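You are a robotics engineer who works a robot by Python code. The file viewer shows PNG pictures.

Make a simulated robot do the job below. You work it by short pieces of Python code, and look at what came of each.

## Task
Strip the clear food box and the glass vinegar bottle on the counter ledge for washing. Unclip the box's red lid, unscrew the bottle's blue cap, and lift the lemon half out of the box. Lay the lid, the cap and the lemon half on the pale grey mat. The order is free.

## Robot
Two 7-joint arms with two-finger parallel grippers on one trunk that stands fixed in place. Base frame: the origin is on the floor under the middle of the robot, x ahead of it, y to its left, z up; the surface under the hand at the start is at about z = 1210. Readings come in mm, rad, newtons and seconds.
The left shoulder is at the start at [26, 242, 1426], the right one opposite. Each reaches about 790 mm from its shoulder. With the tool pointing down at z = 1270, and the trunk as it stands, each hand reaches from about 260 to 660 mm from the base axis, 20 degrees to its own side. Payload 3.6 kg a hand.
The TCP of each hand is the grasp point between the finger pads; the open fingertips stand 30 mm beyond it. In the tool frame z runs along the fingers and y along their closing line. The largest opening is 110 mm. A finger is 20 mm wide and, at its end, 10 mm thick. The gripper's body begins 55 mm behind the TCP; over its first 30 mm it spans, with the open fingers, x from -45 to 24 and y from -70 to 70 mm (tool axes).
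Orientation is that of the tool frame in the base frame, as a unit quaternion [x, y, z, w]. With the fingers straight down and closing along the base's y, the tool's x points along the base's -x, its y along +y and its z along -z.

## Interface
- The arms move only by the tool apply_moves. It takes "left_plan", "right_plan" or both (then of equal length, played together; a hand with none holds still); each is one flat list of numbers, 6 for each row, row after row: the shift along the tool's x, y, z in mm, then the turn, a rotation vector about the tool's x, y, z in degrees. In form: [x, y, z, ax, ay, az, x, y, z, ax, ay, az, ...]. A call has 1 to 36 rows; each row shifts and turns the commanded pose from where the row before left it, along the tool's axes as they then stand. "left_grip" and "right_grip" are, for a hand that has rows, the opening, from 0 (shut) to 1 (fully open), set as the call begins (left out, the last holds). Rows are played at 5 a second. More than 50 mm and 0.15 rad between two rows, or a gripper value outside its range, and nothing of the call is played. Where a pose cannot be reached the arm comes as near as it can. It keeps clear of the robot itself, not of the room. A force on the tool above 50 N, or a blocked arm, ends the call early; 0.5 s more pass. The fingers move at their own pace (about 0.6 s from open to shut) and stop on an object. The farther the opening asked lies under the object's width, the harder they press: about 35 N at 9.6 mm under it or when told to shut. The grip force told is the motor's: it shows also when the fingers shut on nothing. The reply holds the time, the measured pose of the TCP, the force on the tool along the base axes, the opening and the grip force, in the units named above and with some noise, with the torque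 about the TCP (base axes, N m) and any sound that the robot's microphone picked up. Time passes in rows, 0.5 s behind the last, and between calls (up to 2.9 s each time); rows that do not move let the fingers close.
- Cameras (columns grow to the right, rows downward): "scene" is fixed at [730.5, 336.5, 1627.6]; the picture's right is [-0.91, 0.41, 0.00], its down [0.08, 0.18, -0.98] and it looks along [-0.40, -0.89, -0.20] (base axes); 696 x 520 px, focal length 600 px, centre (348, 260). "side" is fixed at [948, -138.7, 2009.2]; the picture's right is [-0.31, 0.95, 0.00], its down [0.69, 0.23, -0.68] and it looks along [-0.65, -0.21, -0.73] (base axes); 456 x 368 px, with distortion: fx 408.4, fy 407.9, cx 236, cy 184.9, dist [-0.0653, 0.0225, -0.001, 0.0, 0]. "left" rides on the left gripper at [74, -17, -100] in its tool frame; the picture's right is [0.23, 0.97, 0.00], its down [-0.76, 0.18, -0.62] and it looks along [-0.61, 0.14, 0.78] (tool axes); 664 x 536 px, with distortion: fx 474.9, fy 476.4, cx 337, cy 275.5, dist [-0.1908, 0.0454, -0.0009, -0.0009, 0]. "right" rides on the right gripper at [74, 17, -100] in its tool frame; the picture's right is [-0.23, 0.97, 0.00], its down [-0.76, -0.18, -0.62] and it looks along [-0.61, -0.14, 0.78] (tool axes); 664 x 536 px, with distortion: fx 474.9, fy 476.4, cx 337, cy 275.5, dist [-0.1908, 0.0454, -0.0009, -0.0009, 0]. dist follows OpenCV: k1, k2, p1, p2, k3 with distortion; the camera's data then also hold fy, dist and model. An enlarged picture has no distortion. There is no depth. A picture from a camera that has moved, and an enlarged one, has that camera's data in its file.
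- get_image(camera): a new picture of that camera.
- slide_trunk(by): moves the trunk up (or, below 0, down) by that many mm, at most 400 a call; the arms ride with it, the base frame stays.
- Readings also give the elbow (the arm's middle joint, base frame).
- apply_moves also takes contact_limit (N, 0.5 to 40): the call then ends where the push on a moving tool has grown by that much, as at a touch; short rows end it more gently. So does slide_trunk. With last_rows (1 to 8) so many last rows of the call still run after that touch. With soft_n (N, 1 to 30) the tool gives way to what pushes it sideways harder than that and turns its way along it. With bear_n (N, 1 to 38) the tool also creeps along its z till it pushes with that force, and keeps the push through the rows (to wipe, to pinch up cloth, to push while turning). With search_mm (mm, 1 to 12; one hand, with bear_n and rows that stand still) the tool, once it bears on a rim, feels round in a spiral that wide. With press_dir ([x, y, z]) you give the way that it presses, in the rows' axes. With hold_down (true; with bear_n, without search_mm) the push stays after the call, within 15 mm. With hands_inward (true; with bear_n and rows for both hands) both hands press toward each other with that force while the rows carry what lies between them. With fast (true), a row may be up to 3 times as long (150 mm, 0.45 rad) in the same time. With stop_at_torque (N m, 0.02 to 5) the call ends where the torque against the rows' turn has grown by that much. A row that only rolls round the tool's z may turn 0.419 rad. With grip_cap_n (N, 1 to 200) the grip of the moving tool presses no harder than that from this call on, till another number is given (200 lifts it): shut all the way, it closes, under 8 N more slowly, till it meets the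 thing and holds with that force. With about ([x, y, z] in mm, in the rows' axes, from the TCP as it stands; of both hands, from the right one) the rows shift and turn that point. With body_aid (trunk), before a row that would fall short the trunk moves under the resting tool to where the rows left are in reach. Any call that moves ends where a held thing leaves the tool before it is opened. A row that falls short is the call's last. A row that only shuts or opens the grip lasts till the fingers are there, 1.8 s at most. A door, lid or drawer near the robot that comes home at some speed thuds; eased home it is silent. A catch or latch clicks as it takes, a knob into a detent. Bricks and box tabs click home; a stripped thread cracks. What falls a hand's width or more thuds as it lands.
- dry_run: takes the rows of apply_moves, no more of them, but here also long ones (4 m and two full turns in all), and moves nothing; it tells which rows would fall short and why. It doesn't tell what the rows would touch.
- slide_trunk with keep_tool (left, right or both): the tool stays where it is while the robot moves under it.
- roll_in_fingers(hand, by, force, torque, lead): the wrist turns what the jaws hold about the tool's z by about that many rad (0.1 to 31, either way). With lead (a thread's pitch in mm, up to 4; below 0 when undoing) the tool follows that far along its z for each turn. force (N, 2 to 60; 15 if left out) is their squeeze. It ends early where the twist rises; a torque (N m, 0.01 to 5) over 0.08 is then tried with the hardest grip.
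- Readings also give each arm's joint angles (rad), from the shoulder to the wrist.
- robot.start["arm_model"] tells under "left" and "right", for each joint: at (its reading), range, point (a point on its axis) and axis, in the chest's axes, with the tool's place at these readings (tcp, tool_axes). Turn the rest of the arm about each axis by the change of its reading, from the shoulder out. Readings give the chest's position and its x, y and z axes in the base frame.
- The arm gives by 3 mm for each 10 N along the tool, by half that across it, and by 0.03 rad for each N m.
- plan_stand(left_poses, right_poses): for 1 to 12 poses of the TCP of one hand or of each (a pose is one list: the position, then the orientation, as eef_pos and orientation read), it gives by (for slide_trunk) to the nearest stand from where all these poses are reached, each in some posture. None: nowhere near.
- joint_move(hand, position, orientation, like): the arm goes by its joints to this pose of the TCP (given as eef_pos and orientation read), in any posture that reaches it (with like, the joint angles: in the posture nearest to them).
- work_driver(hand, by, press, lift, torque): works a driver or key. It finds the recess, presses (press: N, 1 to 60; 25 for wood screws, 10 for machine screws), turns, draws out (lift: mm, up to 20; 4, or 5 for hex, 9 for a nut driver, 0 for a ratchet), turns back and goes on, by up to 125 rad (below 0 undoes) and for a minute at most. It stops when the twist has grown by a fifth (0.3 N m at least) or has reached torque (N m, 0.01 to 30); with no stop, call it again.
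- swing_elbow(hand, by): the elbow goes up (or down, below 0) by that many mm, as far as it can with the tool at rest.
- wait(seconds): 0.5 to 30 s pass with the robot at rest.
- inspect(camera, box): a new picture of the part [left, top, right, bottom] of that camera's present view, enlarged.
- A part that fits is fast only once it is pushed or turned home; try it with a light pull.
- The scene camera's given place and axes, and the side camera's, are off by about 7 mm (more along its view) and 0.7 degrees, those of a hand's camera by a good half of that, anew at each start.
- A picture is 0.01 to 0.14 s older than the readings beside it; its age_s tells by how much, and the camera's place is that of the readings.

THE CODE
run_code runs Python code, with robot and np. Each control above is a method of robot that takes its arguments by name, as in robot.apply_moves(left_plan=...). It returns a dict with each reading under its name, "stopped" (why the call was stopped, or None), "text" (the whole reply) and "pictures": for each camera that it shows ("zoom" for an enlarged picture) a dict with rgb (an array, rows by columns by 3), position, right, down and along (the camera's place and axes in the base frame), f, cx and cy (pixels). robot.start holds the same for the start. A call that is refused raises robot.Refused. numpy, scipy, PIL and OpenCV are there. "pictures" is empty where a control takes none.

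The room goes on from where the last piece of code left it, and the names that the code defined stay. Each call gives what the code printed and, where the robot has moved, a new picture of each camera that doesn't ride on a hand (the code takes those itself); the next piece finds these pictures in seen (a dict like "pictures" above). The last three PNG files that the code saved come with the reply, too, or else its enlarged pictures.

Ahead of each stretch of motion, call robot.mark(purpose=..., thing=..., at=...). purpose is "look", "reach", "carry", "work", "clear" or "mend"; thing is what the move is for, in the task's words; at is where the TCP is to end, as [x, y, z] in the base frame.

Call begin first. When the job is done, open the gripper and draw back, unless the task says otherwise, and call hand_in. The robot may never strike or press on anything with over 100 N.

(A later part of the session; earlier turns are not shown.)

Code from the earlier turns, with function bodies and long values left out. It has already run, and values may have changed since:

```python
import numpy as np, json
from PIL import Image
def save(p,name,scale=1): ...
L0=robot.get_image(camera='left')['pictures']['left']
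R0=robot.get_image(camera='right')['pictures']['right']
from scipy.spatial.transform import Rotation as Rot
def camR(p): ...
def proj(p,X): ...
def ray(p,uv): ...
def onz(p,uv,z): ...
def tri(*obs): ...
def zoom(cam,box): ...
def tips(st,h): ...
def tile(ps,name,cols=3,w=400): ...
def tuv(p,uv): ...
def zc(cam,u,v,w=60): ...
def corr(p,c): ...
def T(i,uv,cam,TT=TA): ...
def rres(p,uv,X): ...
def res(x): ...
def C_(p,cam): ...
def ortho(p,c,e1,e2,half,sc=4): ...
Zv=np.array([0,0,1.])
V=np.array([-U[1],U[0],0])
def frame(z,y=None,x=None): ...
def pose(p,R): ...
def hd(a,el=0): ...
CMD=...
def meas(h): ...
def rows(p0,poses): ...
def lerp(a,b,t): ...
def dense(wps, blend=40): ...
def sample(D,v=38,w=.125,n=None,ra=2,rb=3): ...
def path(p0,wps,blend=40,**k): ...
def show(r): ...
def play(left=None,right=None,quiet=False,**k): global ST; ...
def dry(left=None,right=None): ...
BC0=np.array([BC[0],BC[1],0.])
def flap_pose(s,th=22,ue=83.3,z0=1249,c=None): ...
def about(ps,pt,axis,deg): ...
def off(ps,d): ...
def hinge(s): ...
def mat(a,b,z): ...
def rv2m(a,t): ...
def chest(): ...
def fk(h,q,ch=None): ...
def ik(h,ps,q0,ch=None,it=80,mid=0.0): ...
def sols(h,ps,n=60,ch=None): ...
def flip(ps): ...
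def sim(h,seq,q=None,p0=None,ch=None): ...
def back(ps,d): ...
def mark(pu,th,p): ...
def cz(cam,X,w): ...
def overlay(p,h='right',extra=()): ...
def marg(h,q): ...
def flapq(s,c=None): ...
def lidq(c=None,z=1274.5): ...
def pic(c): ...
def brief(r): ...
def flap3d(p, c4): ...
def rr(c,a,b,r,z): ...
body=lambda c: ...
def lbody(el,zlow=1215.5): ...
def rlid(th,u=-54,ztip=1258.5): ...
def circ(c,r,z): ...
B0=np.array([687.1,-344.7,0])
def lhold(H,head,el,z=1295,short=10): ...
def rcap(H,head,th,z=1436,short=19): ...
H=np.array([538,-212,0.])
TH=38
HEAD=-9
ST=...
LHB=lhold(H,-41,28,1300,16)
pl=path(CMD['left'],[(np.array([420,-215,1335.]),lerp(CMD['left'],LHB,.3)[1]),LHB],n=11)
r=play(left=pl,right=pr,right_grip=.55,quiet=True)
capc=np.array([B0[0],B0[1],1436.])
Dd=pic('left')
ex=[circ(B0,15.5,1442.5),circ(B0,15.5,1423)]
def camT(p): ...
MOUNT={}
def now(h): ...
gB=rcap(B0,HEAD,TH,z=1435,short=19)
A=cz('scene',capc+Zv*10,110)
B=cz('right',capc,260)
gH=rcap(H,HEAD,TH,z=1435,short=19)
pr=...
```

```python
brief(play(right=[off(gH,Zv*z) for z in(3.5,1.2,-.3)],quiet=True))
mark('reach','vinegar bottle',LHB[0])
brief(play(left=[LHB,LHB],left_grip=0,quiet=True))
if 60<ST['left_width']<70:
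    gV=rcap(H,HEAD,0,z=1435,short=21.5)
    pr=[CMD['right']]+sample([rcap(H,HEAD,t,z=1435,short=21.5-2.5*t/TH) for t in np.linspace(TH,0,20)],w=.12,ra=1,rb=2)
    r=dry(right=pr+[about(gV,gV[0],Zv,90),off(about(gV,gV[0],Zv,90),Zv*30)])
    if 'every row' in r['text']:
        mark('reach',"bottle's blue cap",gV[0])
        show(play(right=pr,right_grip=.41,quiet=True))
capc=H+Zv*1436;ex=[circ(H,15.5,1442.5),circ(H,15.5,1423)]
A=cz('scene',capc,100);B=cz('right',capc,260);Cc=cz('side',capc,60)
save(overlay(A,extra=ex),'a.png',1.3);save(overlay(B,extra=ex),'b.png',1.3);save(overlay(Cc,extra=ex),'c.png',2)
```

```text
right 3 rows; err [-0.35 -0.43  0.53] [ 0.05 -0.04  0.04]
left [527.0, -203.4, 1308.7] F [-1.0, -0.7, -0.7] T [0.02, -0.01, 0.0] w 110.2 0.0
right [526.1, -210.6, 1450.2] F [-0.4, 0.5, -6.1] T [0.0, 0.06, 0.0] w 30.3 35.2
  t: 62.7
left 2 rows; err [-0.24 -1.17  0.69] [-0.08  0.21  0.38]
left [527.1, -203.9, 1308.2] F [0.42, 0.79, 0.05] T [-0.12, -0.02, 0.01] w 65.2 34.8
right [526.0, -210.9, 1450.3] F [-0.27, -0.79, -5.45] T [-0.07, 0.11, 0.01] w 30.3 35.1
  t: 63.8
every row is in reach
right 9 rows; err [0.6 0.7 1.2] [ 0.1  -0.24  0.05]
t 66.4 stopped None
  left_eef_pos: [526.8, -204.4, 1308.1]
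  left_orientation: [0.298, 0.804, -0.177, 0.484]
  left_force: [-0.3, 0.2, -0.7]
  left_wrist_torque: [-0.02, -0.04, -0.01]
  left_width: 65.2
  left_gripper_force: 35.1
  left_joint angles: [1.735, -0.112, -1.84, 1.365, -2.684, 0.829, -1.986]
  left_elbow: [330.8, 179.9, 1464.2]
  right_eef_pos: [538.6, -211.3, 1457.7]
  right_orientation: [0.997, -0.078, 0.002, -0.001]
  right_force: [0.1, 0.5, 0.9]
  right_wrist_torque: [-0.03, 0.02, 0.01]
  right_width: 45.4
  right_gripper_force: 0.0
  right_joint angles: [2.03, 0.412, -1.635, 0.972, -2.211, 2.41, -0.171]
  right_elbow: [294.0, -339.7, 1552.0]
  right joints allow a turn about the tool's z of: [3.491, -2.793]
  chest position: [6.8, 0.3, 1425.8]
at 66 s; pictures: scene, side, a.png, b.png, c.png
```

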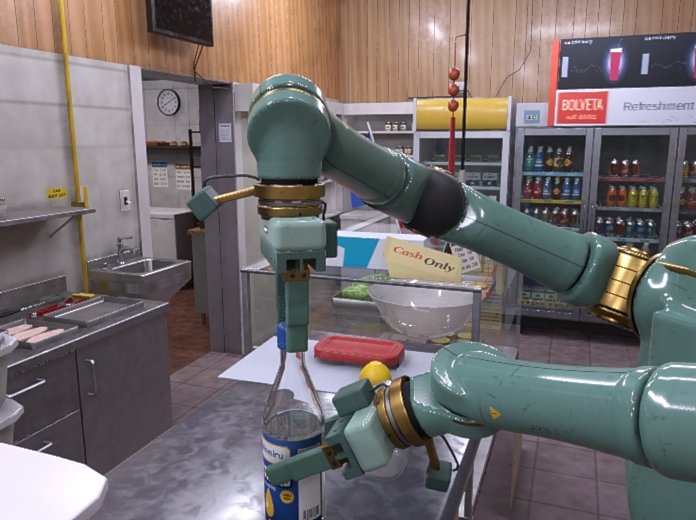

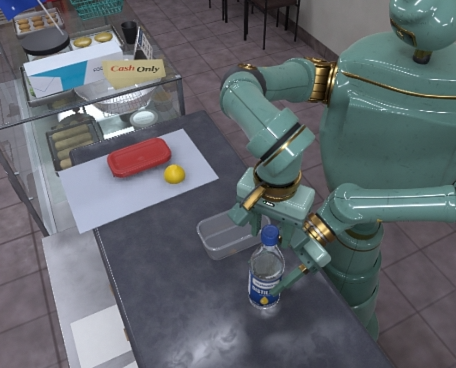

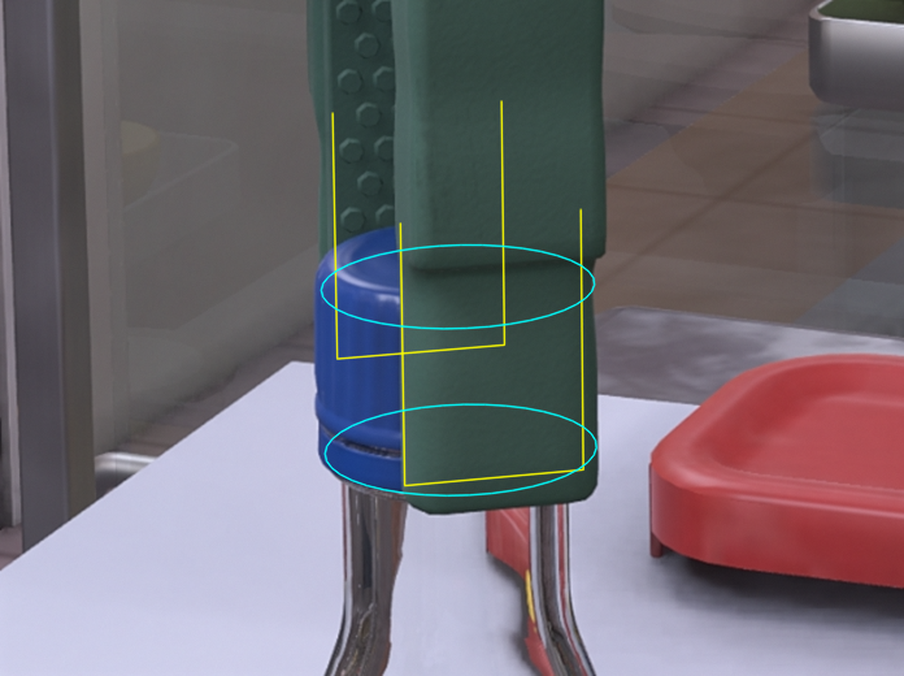

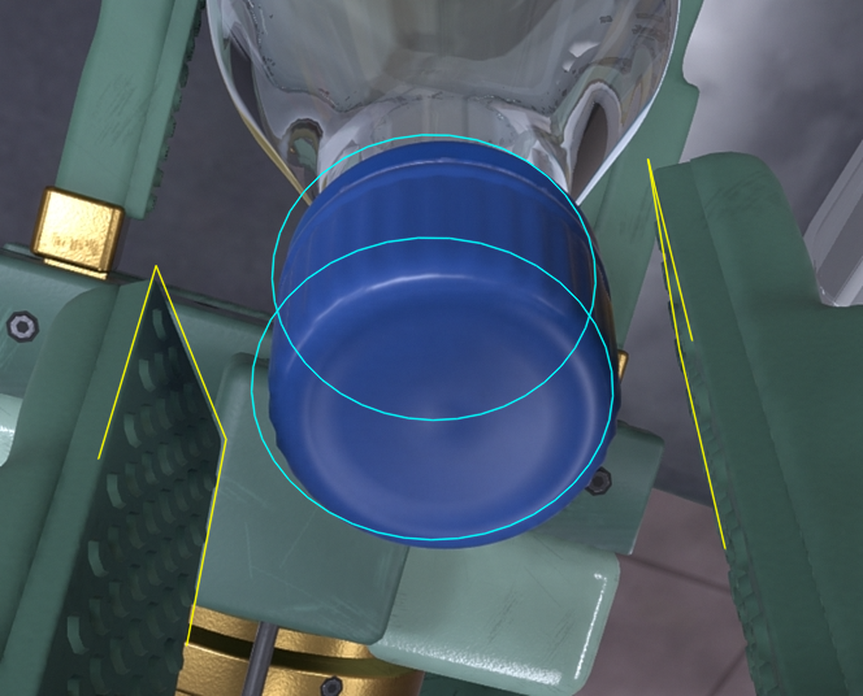

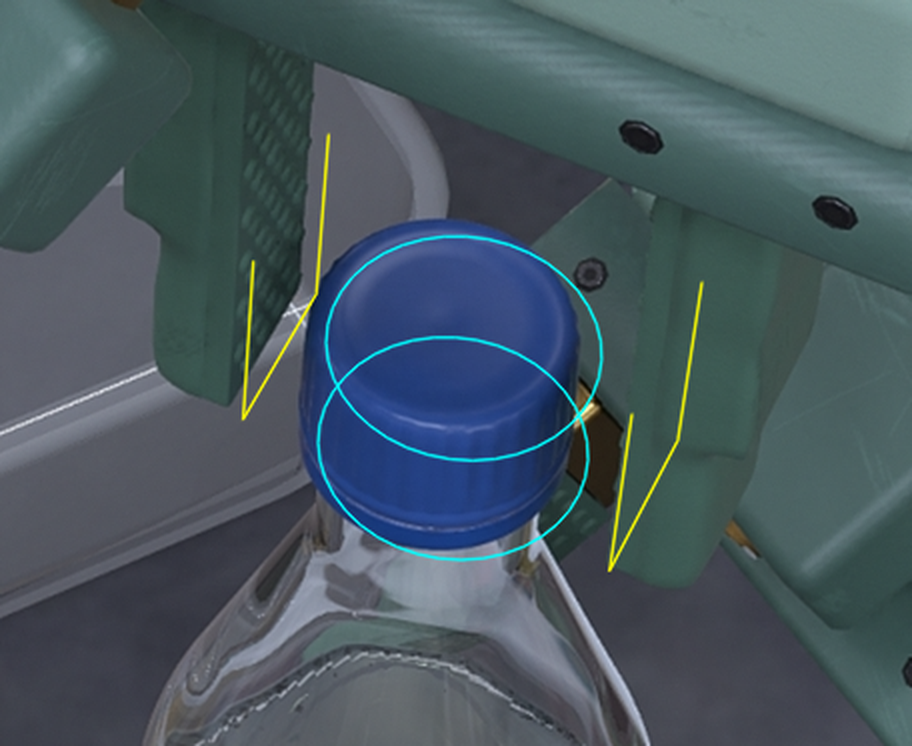

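```python
mark('work',"bottle's blue cap",gV[0]+Zv*6)
ST=robot.roll_in_fingers(hand='right',by=-12,force=35,torque=2,lead=-3);show(ST)
CMD['right']=meas('right')
A=cz('scene',capc,100);B=cz('right',capc,300)
save(overlay(A,extra=ex),'a.png',1.3);save(B,'b.png',1.3);save(pic('left'),'c.png',1.3)
```

```text
t 78.9 stopped it has come off its thread and is still held
  left_eef_pos: [526.8, -204.0, 1308.1]
  left_orientation: [0.299, 0.804, -0.177, 0.482]
  left_force: [1.3, -1.1, 0.0]
  left_wrist_torque: [0.14, -0.08, 0.0]
  left_width: 65.2
  left_gripper_force: 34.8
  left_joint angles: [1.737, -0.112, -1.841, 1.365, -2.679, 0.829, -1.99]
  left_elbow: [329.1, 182.0, 1464.7]
  right_eef_pos: [537.7, -212.8, 1464.9]
  right_orientation: [0.415, 0.91, 0.001, -0.004]
  right_force: [-0.6, 0.0, 0.4]
  right_wrist_torque: [-0.01, 0.01, -0.01]
  right_width: 30.7
  right_gripper_force: 35.0
  right_joint angles: [2.192, 0.363, -1.995, 0.935, -1.785, 2.203, -2.56]
  right_elbow: [280.4, -327.4, 1585.7]
  chest position: [7.0, 0.4, 1425.8]
  fingers rolled: -5.585
  strokes: 3
  stopped: it has come off its thread and is still held
at 79 s; pictures: scene, side, a.png, b.png, c.png
```

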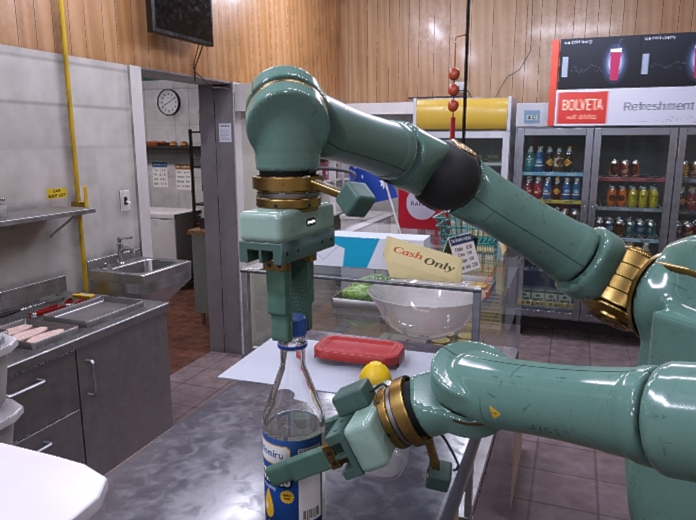

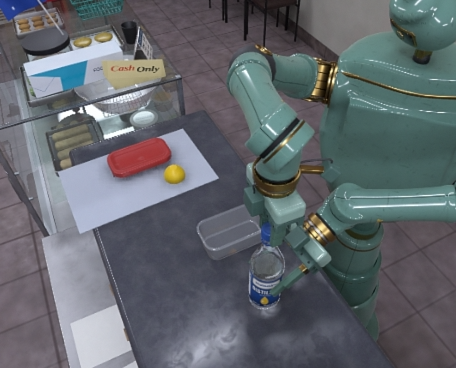

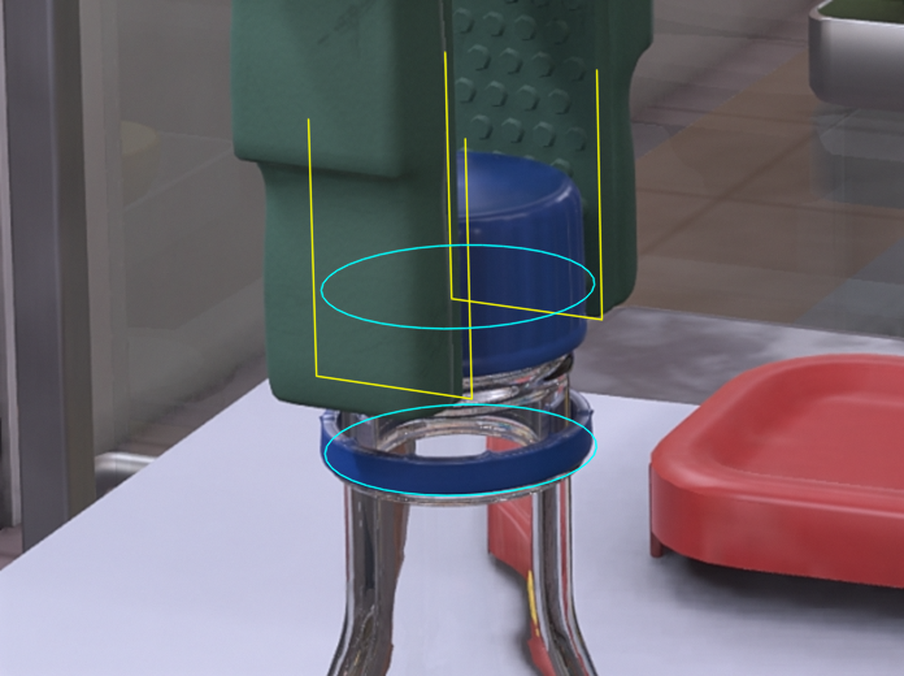

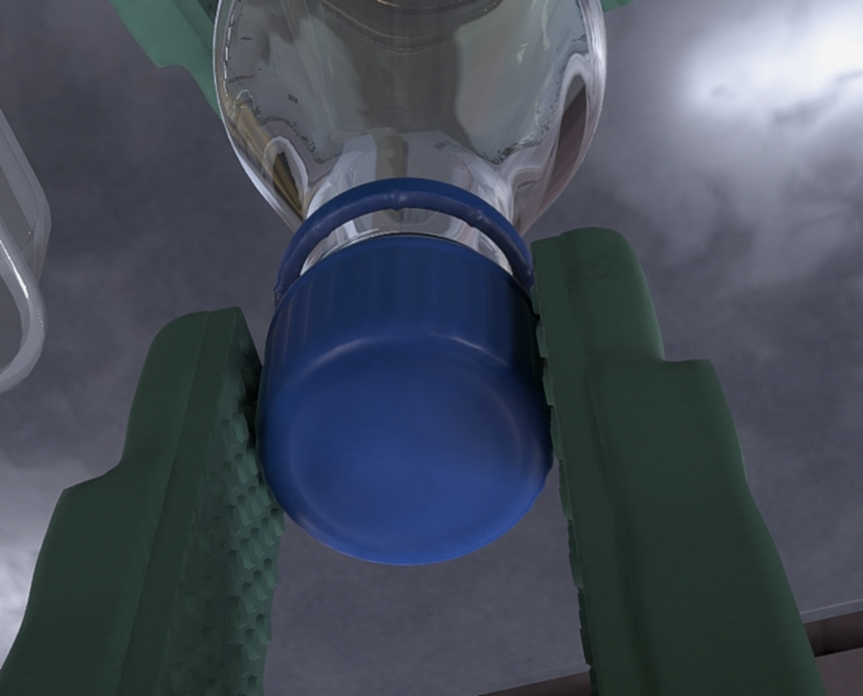

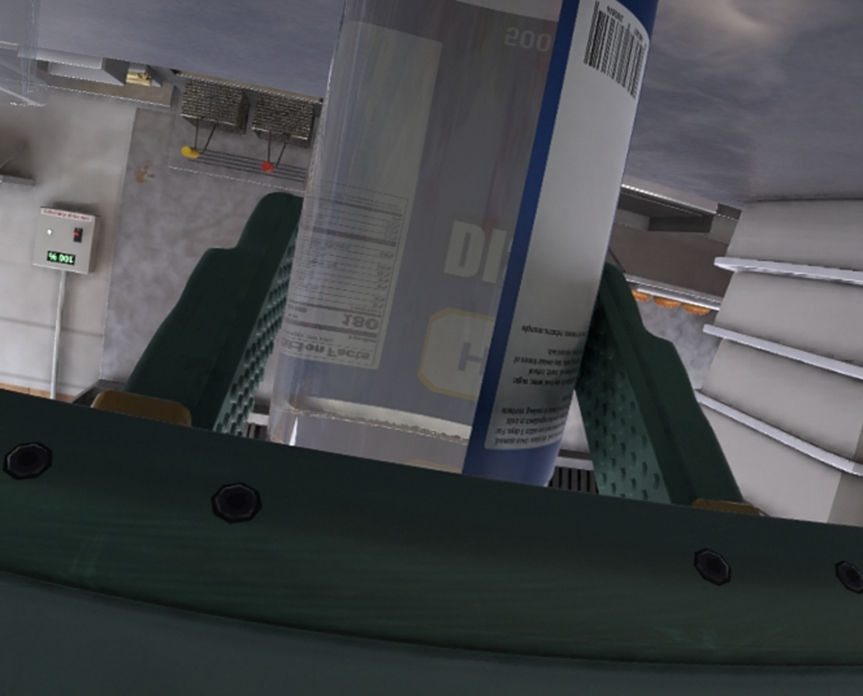

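```python
g=CMD['right']
Rc=frame(-Zv,x=hd(45));capM=(mat(215,62,1243.5),Rc)
pr=path(g,[off(g,Zv*30),(np.array([490,-310,1480.]),lerp(g,capM,.25)[1]),off(capM,Zv*55),off(capM,Zv*6)],blend=22,v=38,ra=3)
for ps in pr[:6]: print(ps[0]-g[0])
gN_=rcap(H,HEAD,TH,z=1418,short=19)
r=dry(right=pr+[capM,off(capM,Zv*60),(np.array([455,-330,1470.]),lerp(capM,gN_,.8)[1]),back(gN_,65),gN_,off(rcap(B0,HEAD,TH,z=1418),Zv*20)]);print(len(pr))
if 'every row' in r['text']:
    mark('carry',"bottle's blue cap",capM[0])
    r=play(right=pr,quiet=True);brief(r);print(r['right_joint angles'])
    if not r['stopped'] and np.linalg.norm(meas('right')[0]-pr[-1][0])<5:
        g=CMD['right']
        ST=robot.apply_moves(right_plan=rows(g,[off(g,-Zv*2.2*k) for k in(1,2,3,4,5)]),contact_limit=3);brief(ST);CMD['right']=meas('right')
save(cz('scene',capM[0]-Zv*20,100),'a.png',1.3)
ZN=cz('scene',H+Zv*1410,120);ZN2=cz('side',H+Zv*1420,60)
rt=np.cross([0,0,1],np.array([730-H[0],336-H[1],0]));rt/=np.linalg.norm(rt)
Image.fromarray(ortho(ZN,H+Zv*1400,rt,Zv,(50,55),7)).save('b.png');save(overlay(ZN2,extra=[circ(H,13,1442),circ(H,15.5,1423)]),'c.png',2)
```

```text
[0.   0.   9.29]
[-2.56 -5.22 25.68]
[-14.2  -28.93  25.57]
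[-29.74 -60.61  20.71]
[-45.2  -92.39  14.67]
[ -59.11 -123.22   -0.47]
every row is in reach
18
right 18 rows; err [ 0.86 -1.07  0.6 ] [0.   0.   0.18]
left [526.6, -204.0, 1308.1] F [0.5, 1.8, -0.4] T [0.15, -0.07, 0.02] w 65.1 34.9
right [357.8, -614.4, 1250.1] F [0.0, 0.2, 0.2] T [0.03, -0.02, 0.01] w 30.7 35.4
  t: 83.0
[2.224, 1.494, -2.213, 1.388, -2.14, 1.911, -1.525]
left [526.5, -203.6, 1308.5] F [0.1, 0.7, 0.0] T [-0.03, -0.04, 0.0] w 65.1 35.5
right [357.0, -615.1, 1242.1] F [-0.2, -0.4, -0.5] T [-0.01, 0.02, -0.01] w 30.7 35.2
  t: 84.5
  stopped in row 5 (right hand): the force on the tool changed by as much as was asked; the commanded pose now lies on the row's line, as far along as the tool got
at 84 s; pictures: scene, side, a.png, b.png, c.png
```

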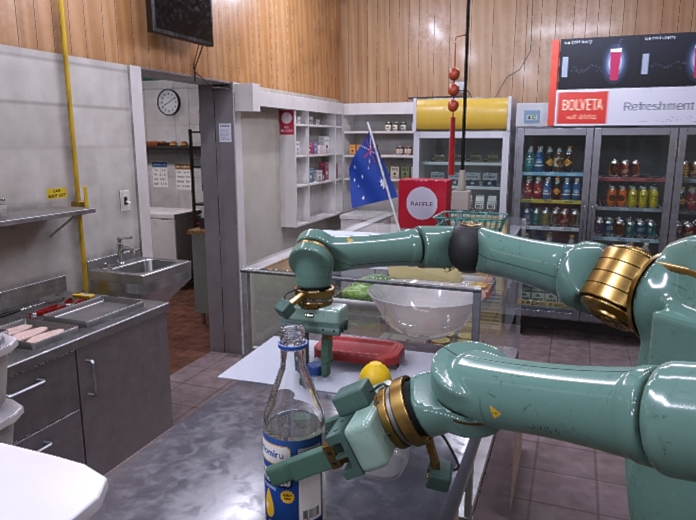

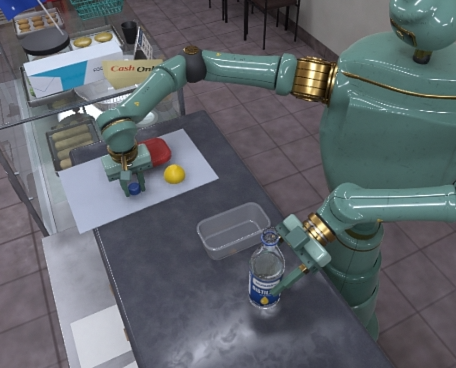

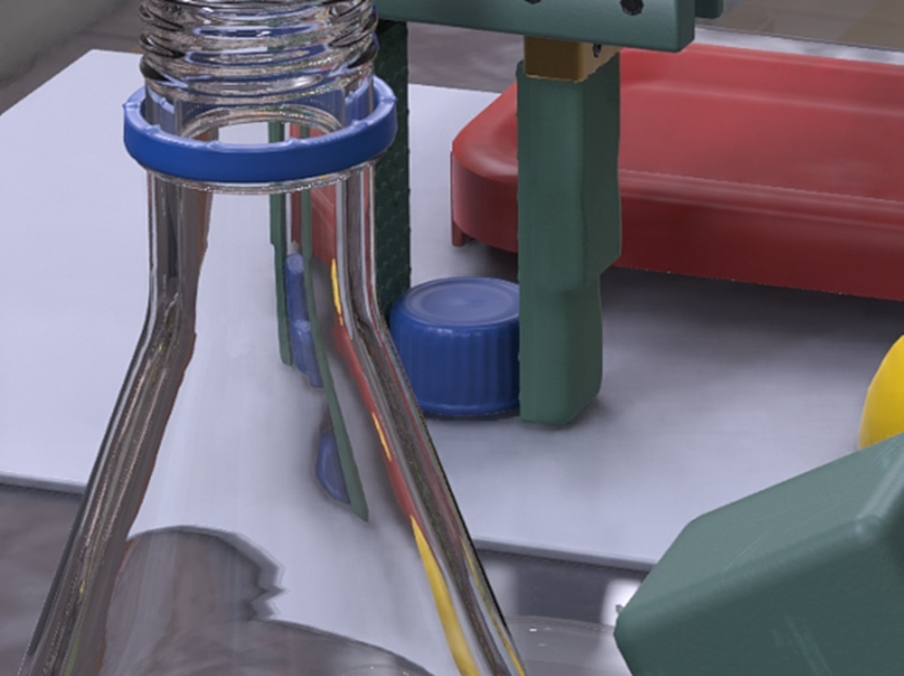

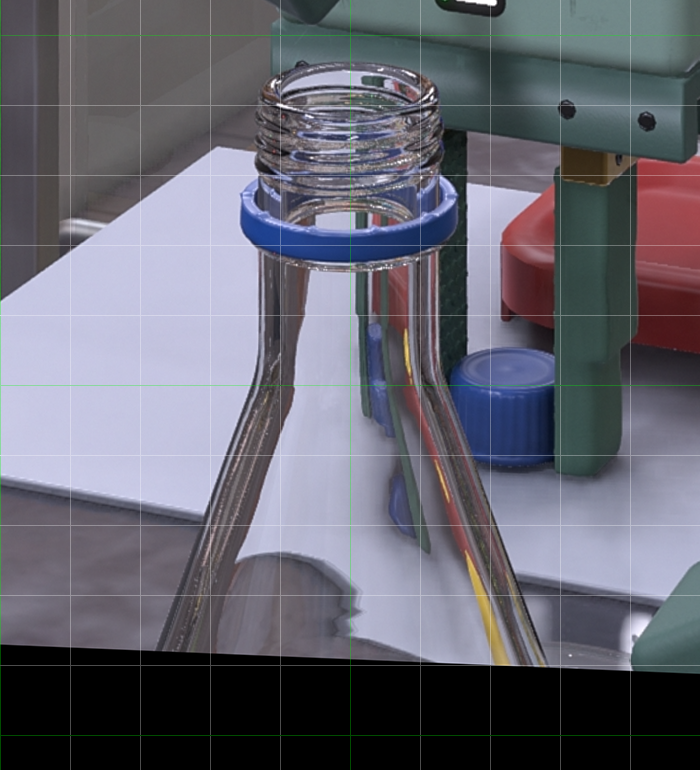

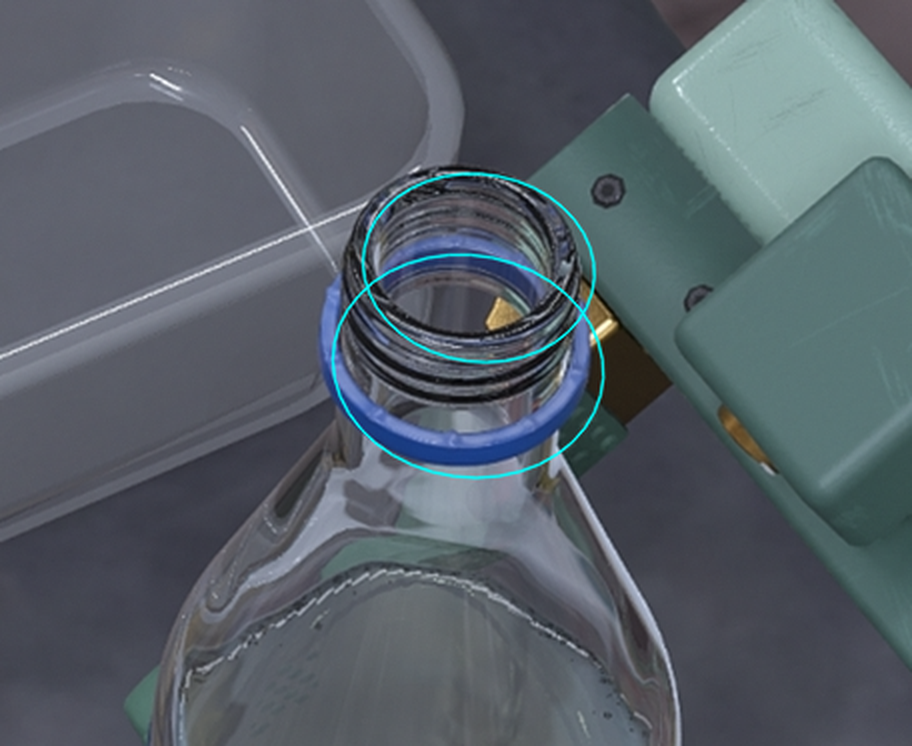

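```python
g=CMD['right'];H2=H+np.array([-.3,-.8,0])
gN_=rcap(H2,HEAD,TH,z=1421,short=19)
pr=[g,g]+path(g,[off(g,Zv*55),(np.array([450,-300,1475.]),lerp(g,gN_,.85)[1]),back(gN_,62),gN_],blend=35,v=38,ra=2,rb=4)
r=dry(right=pr);print(len(pr))
for ps in pr[-8:]: print(gN_[1].inv().apply(ps[0]-gN_[0]))
if 'every row' in r['text']:
    mark('clear',"bottle's blue cap",g[0]+Zv*55)
    mark('reach','vinegar bottle',gN_[0])
    r=play(right=pr,right_grip=.55,quiet=True);brief(r);print(r['right_joint angles'])
save(overlay(cz('scene',H+Zv*1425,120)),'a.png',1.3);save(overlay(cz('right',H+Zv*1425,280),extra=[circ(H2,15.5,1425)]),'b.png',1.3)
```

```text
every row is in reach
21
[-34.78 123.61 -59.99]
[-22.77  90.36 -66.16]
[-13.53  55.66 -65.61]
[ -5.1   20.98 -61.94]
[ -0.38   1.58 -43.  ]
[ -0.     0.   -21.58]
[-0.   -0.   -7.19]
[0. 0. 0.]
right 21 rows; err [ 0.35 -1.53 -1.07] [-0.16  0.09 -0.03]
left [526.5, -203.7, 1308.5] F [-0.3, -0.8, -0.1] T [-0.03, -0.06, 0.01] w 65.1 35.0
right [526.5, -212.5, 1434.9] F [-0.6, 0.0, 0.7] T [-0.01, -0.01, 0.0] w 60.6 0.0
  t: 89.3
[2.119, 0.728, -1.744, 1.798, -2.293, 1.719, 0.698]
at 89 s; pictures: scene, side, a.png, b.png
```

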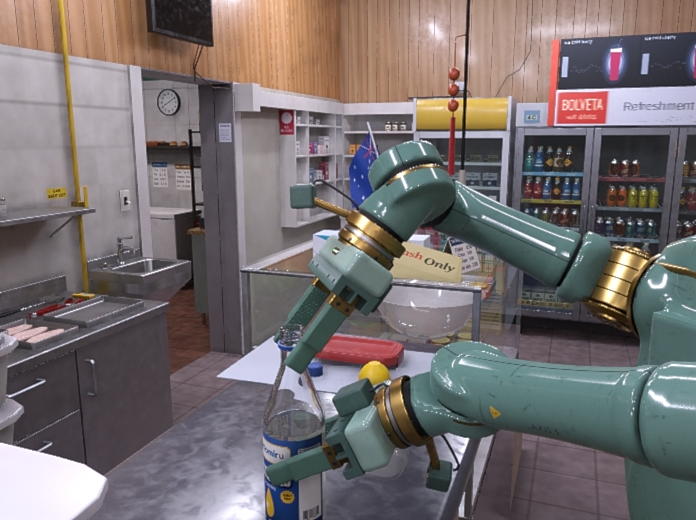

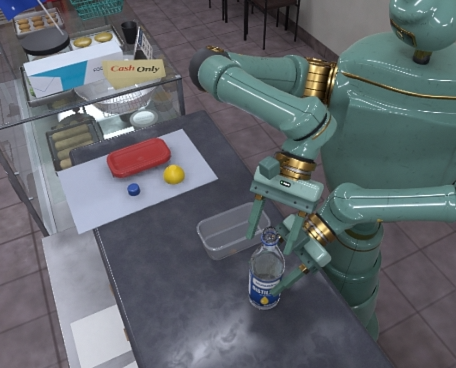

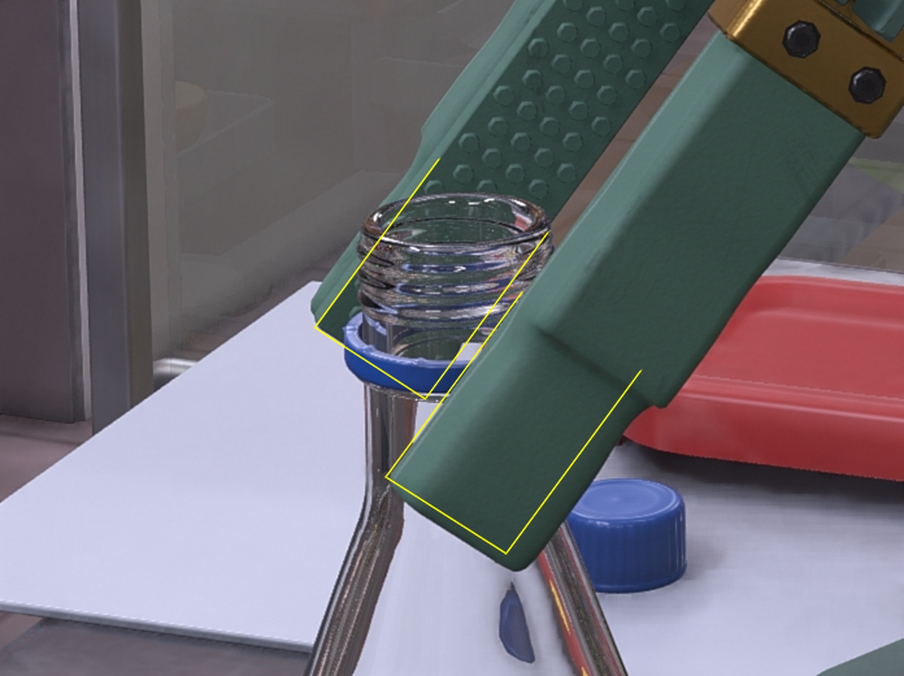

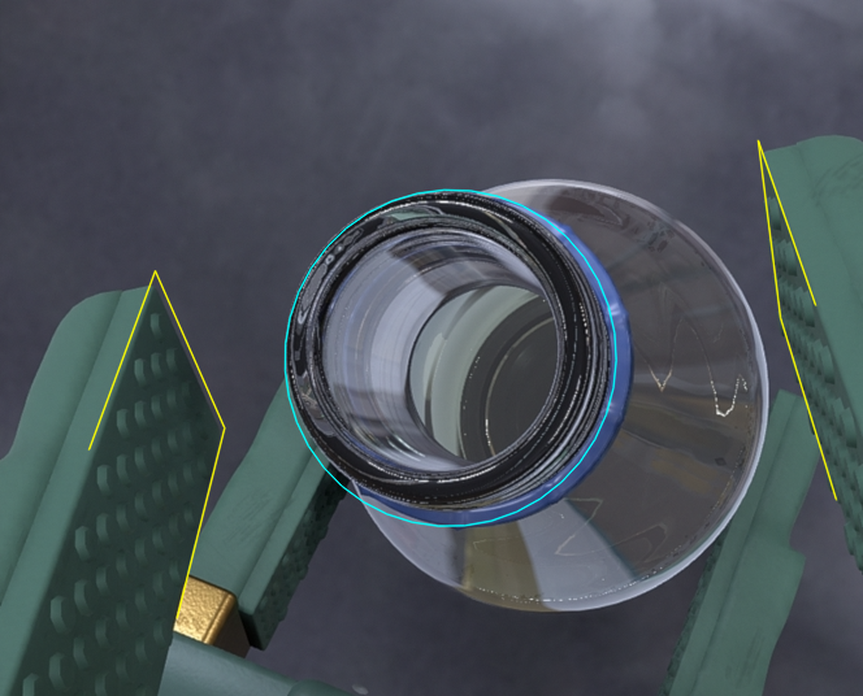

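```python
brief(play(right=[gN_,gN_],right_grip=0,quiet=True))
gE=rcap(B0,HEAD,TH,z=1421,short=19)
if 22<ST['right_width']<34 and ST['right_gripper_force']>25:
    mark('carry','vinegar bottle',gE[0])
    pr=[gN_]*3+path(gN_,[off(gN_,Zv*20+hd(-41)*4),off(gE,Zv*17),off(gE,Zv*4)],blend=14,v=21,ra=3,rb=4)
    l=CMD['left']
    brief(play(right=pr,left=[l]*len(pr),left_grip=1,quiet=True))
save(overlay(cz('scene',B0+Zv*1330,320),extra=[circ(B0,33,1211)]),'a.png',1.3);save(overlay(cz('left',B0+Zv*1290,300),'left',extra=[circ(B0,33,1211),circ(B0,33,1330)]),'b.png',1.3)
```

```text
right 2 rows; err [-0.35 -0.03 -0.47] [-0.09  0.08  0.11]
left [526.5, -203.6, 1308.5] F [-0.02, -0.13, 0.11] T [-0.02, 0.04, -0.02] w 65.4 35.0
right [525.8, -211.0, 1435.5] F [-0.02, -0.34, 0.1] T [0.02, -0.03, 0.04] w 26.2 34.9
  t: 90.2
left 18 rows; err [-0.34 -1.07  0.49] [0.34 0.05 0.51]
right 18 rows; err [ 1.75  0.07 -1.27] [0.13 0.07 0.19]
left [527.0, -203.8, 1308.0] F [-0.6, 1.1, 0.1] T [-0.02, 0.01, -0.01] w 109.9 0.0
right [677.3, -342.8, 1438.7] F [-0.4, 0.0, -7.3] T [0.02, 0.11, -0.01] w 26.2 35.1
  t: 95.1
at 95 s; pictures: scene, side, a.png, b.png
```

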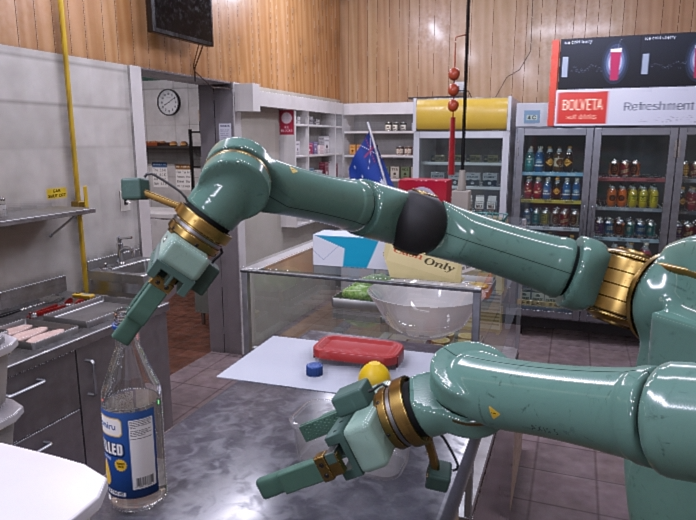

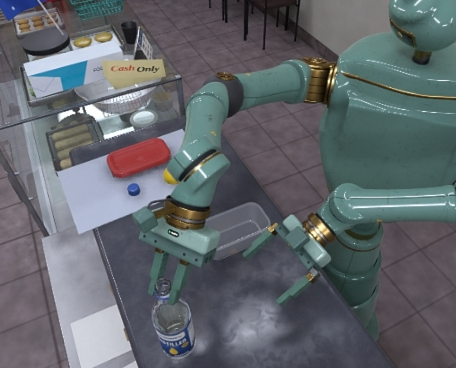

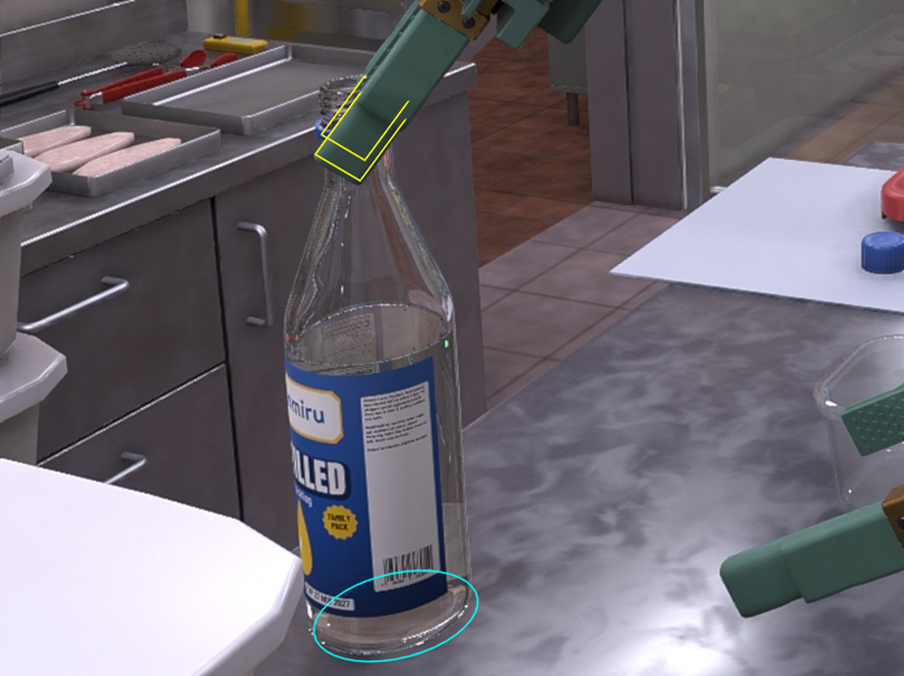

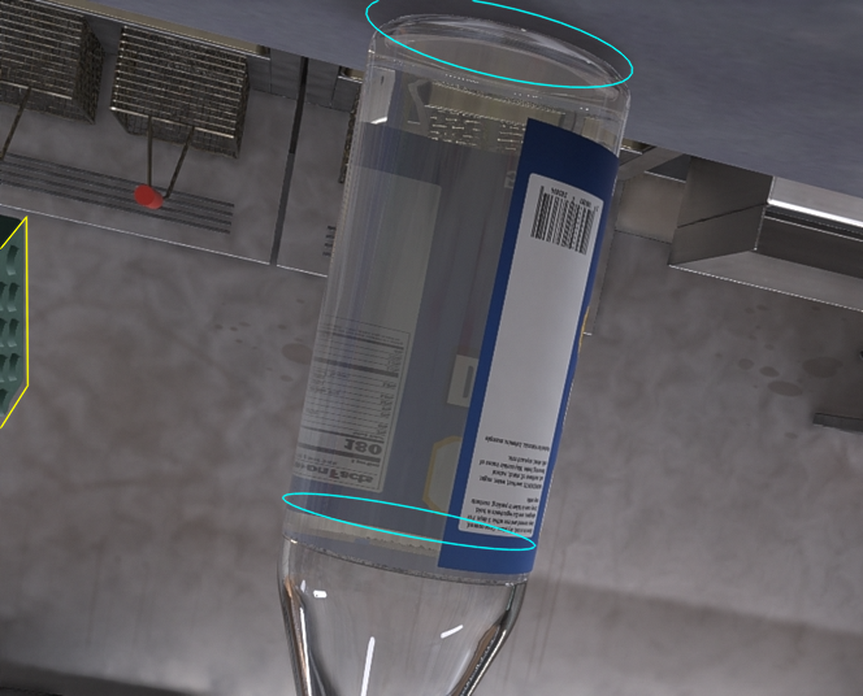

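```python
r=play(right=[off(gE,Zv*z) for z in(2,0,-1.4)],quiet=True);brief(r)
if r['right_force'][2]>-5:
    g=CMD['right'];l=CMD['left']
    e=off(back(g,75),-hd(HEAD)*75)
    pr=[g,g]+path(g,[back(g,55),e],n=8,blend=25,ra=3)
    pl=[l,l]+path(l,[off(back(l,70),Zv*55+V*15)],n=8)
    d=dry(left=pl,right=pr)
    if 'every row' in d['text']:
        mark('clear','vinegar bottle',e[0])
        brief(play(right=pr,left=pl,right_grip=1,quiet=True))
save(cz('side',mat(170,110,1220),190),'a.png',2);save(overlay(cz('scene',B0+Zv*1330,320),extra=[circ(B0,33,1211)]),'b.png',1.2);save(overlay(cz('side',BC0+Zv*1240,130),extra=[rr(BC0,79,45.5,24,1269)]),'c.png',1.6)
```

```text
right 3 rows; err [0.75 2.37 2.83] [-0.04 -0.28  0.26]
left [526.7, -205.0, 1308.5] F [-0.4, -0.3, -0.3] T [-0.04, -0.01, 0.01] w 109.9 0.1
right [676.3, -340.5, 1437.4] F [0.1, -1.0, -2.1] T [-0.09, 0.03, 0.03] w 26.2 34.7
  t: 95.9
every row is in reach
left 10 rows; err [-2.2  -2.52  1.23] [0.37 0.08 0.21]
right 10 rows; err [2.54 1.31 1.03] [-0.11 -0.17  0.11]
left [489.1, -154.1, 1396.6] F [-0.2, 0.3, -0.1] T [-0.01, 0.02, -0.03] w 109.9 0.0
right [558.4, -322.6, 1494.7] F [0.1, 1.3, 0.0] T [0.0, 0.0, -0.02] w 109.7 0.1
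  t: 100.4
at 100 s; pictures: scene, side, a.png, b.png, c.png
```

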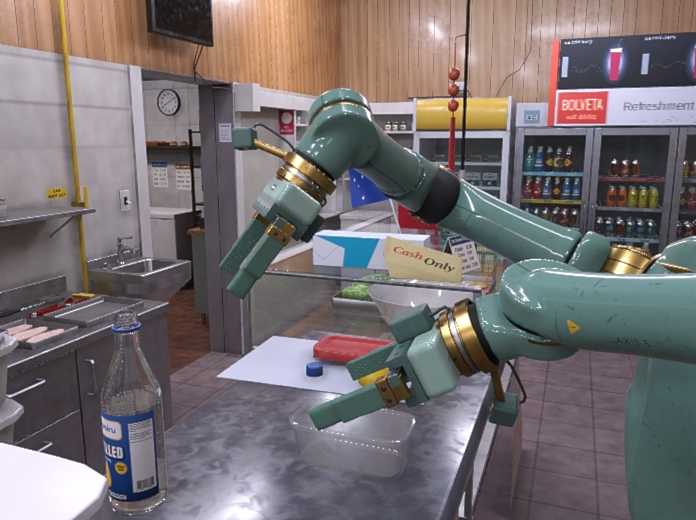

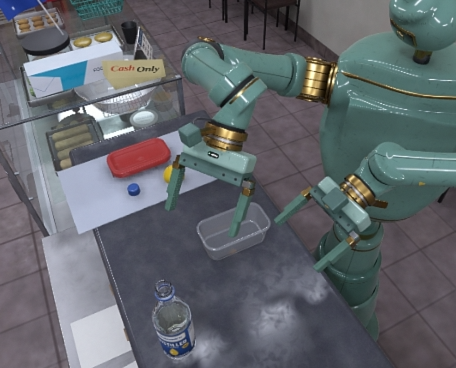

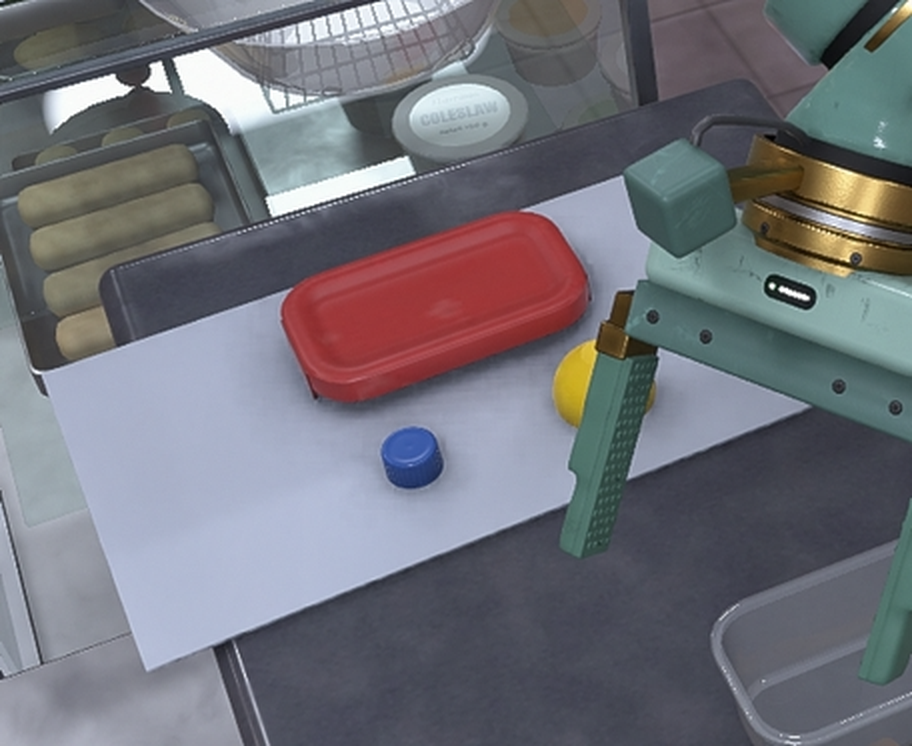

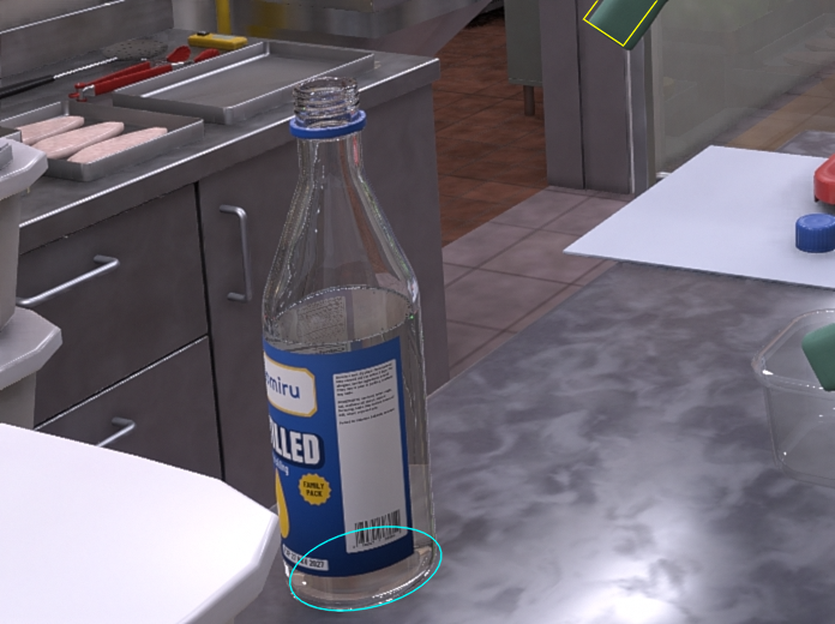

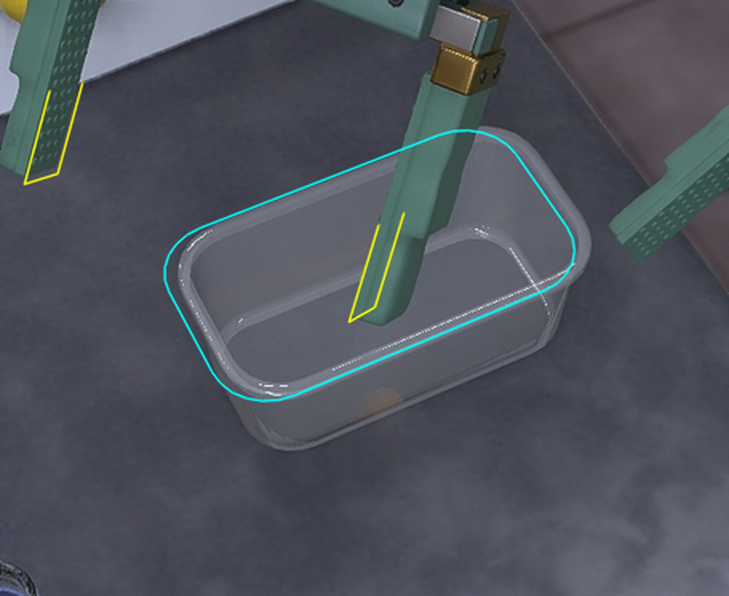

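Request:
hand_in()

```text
Handed in.
```

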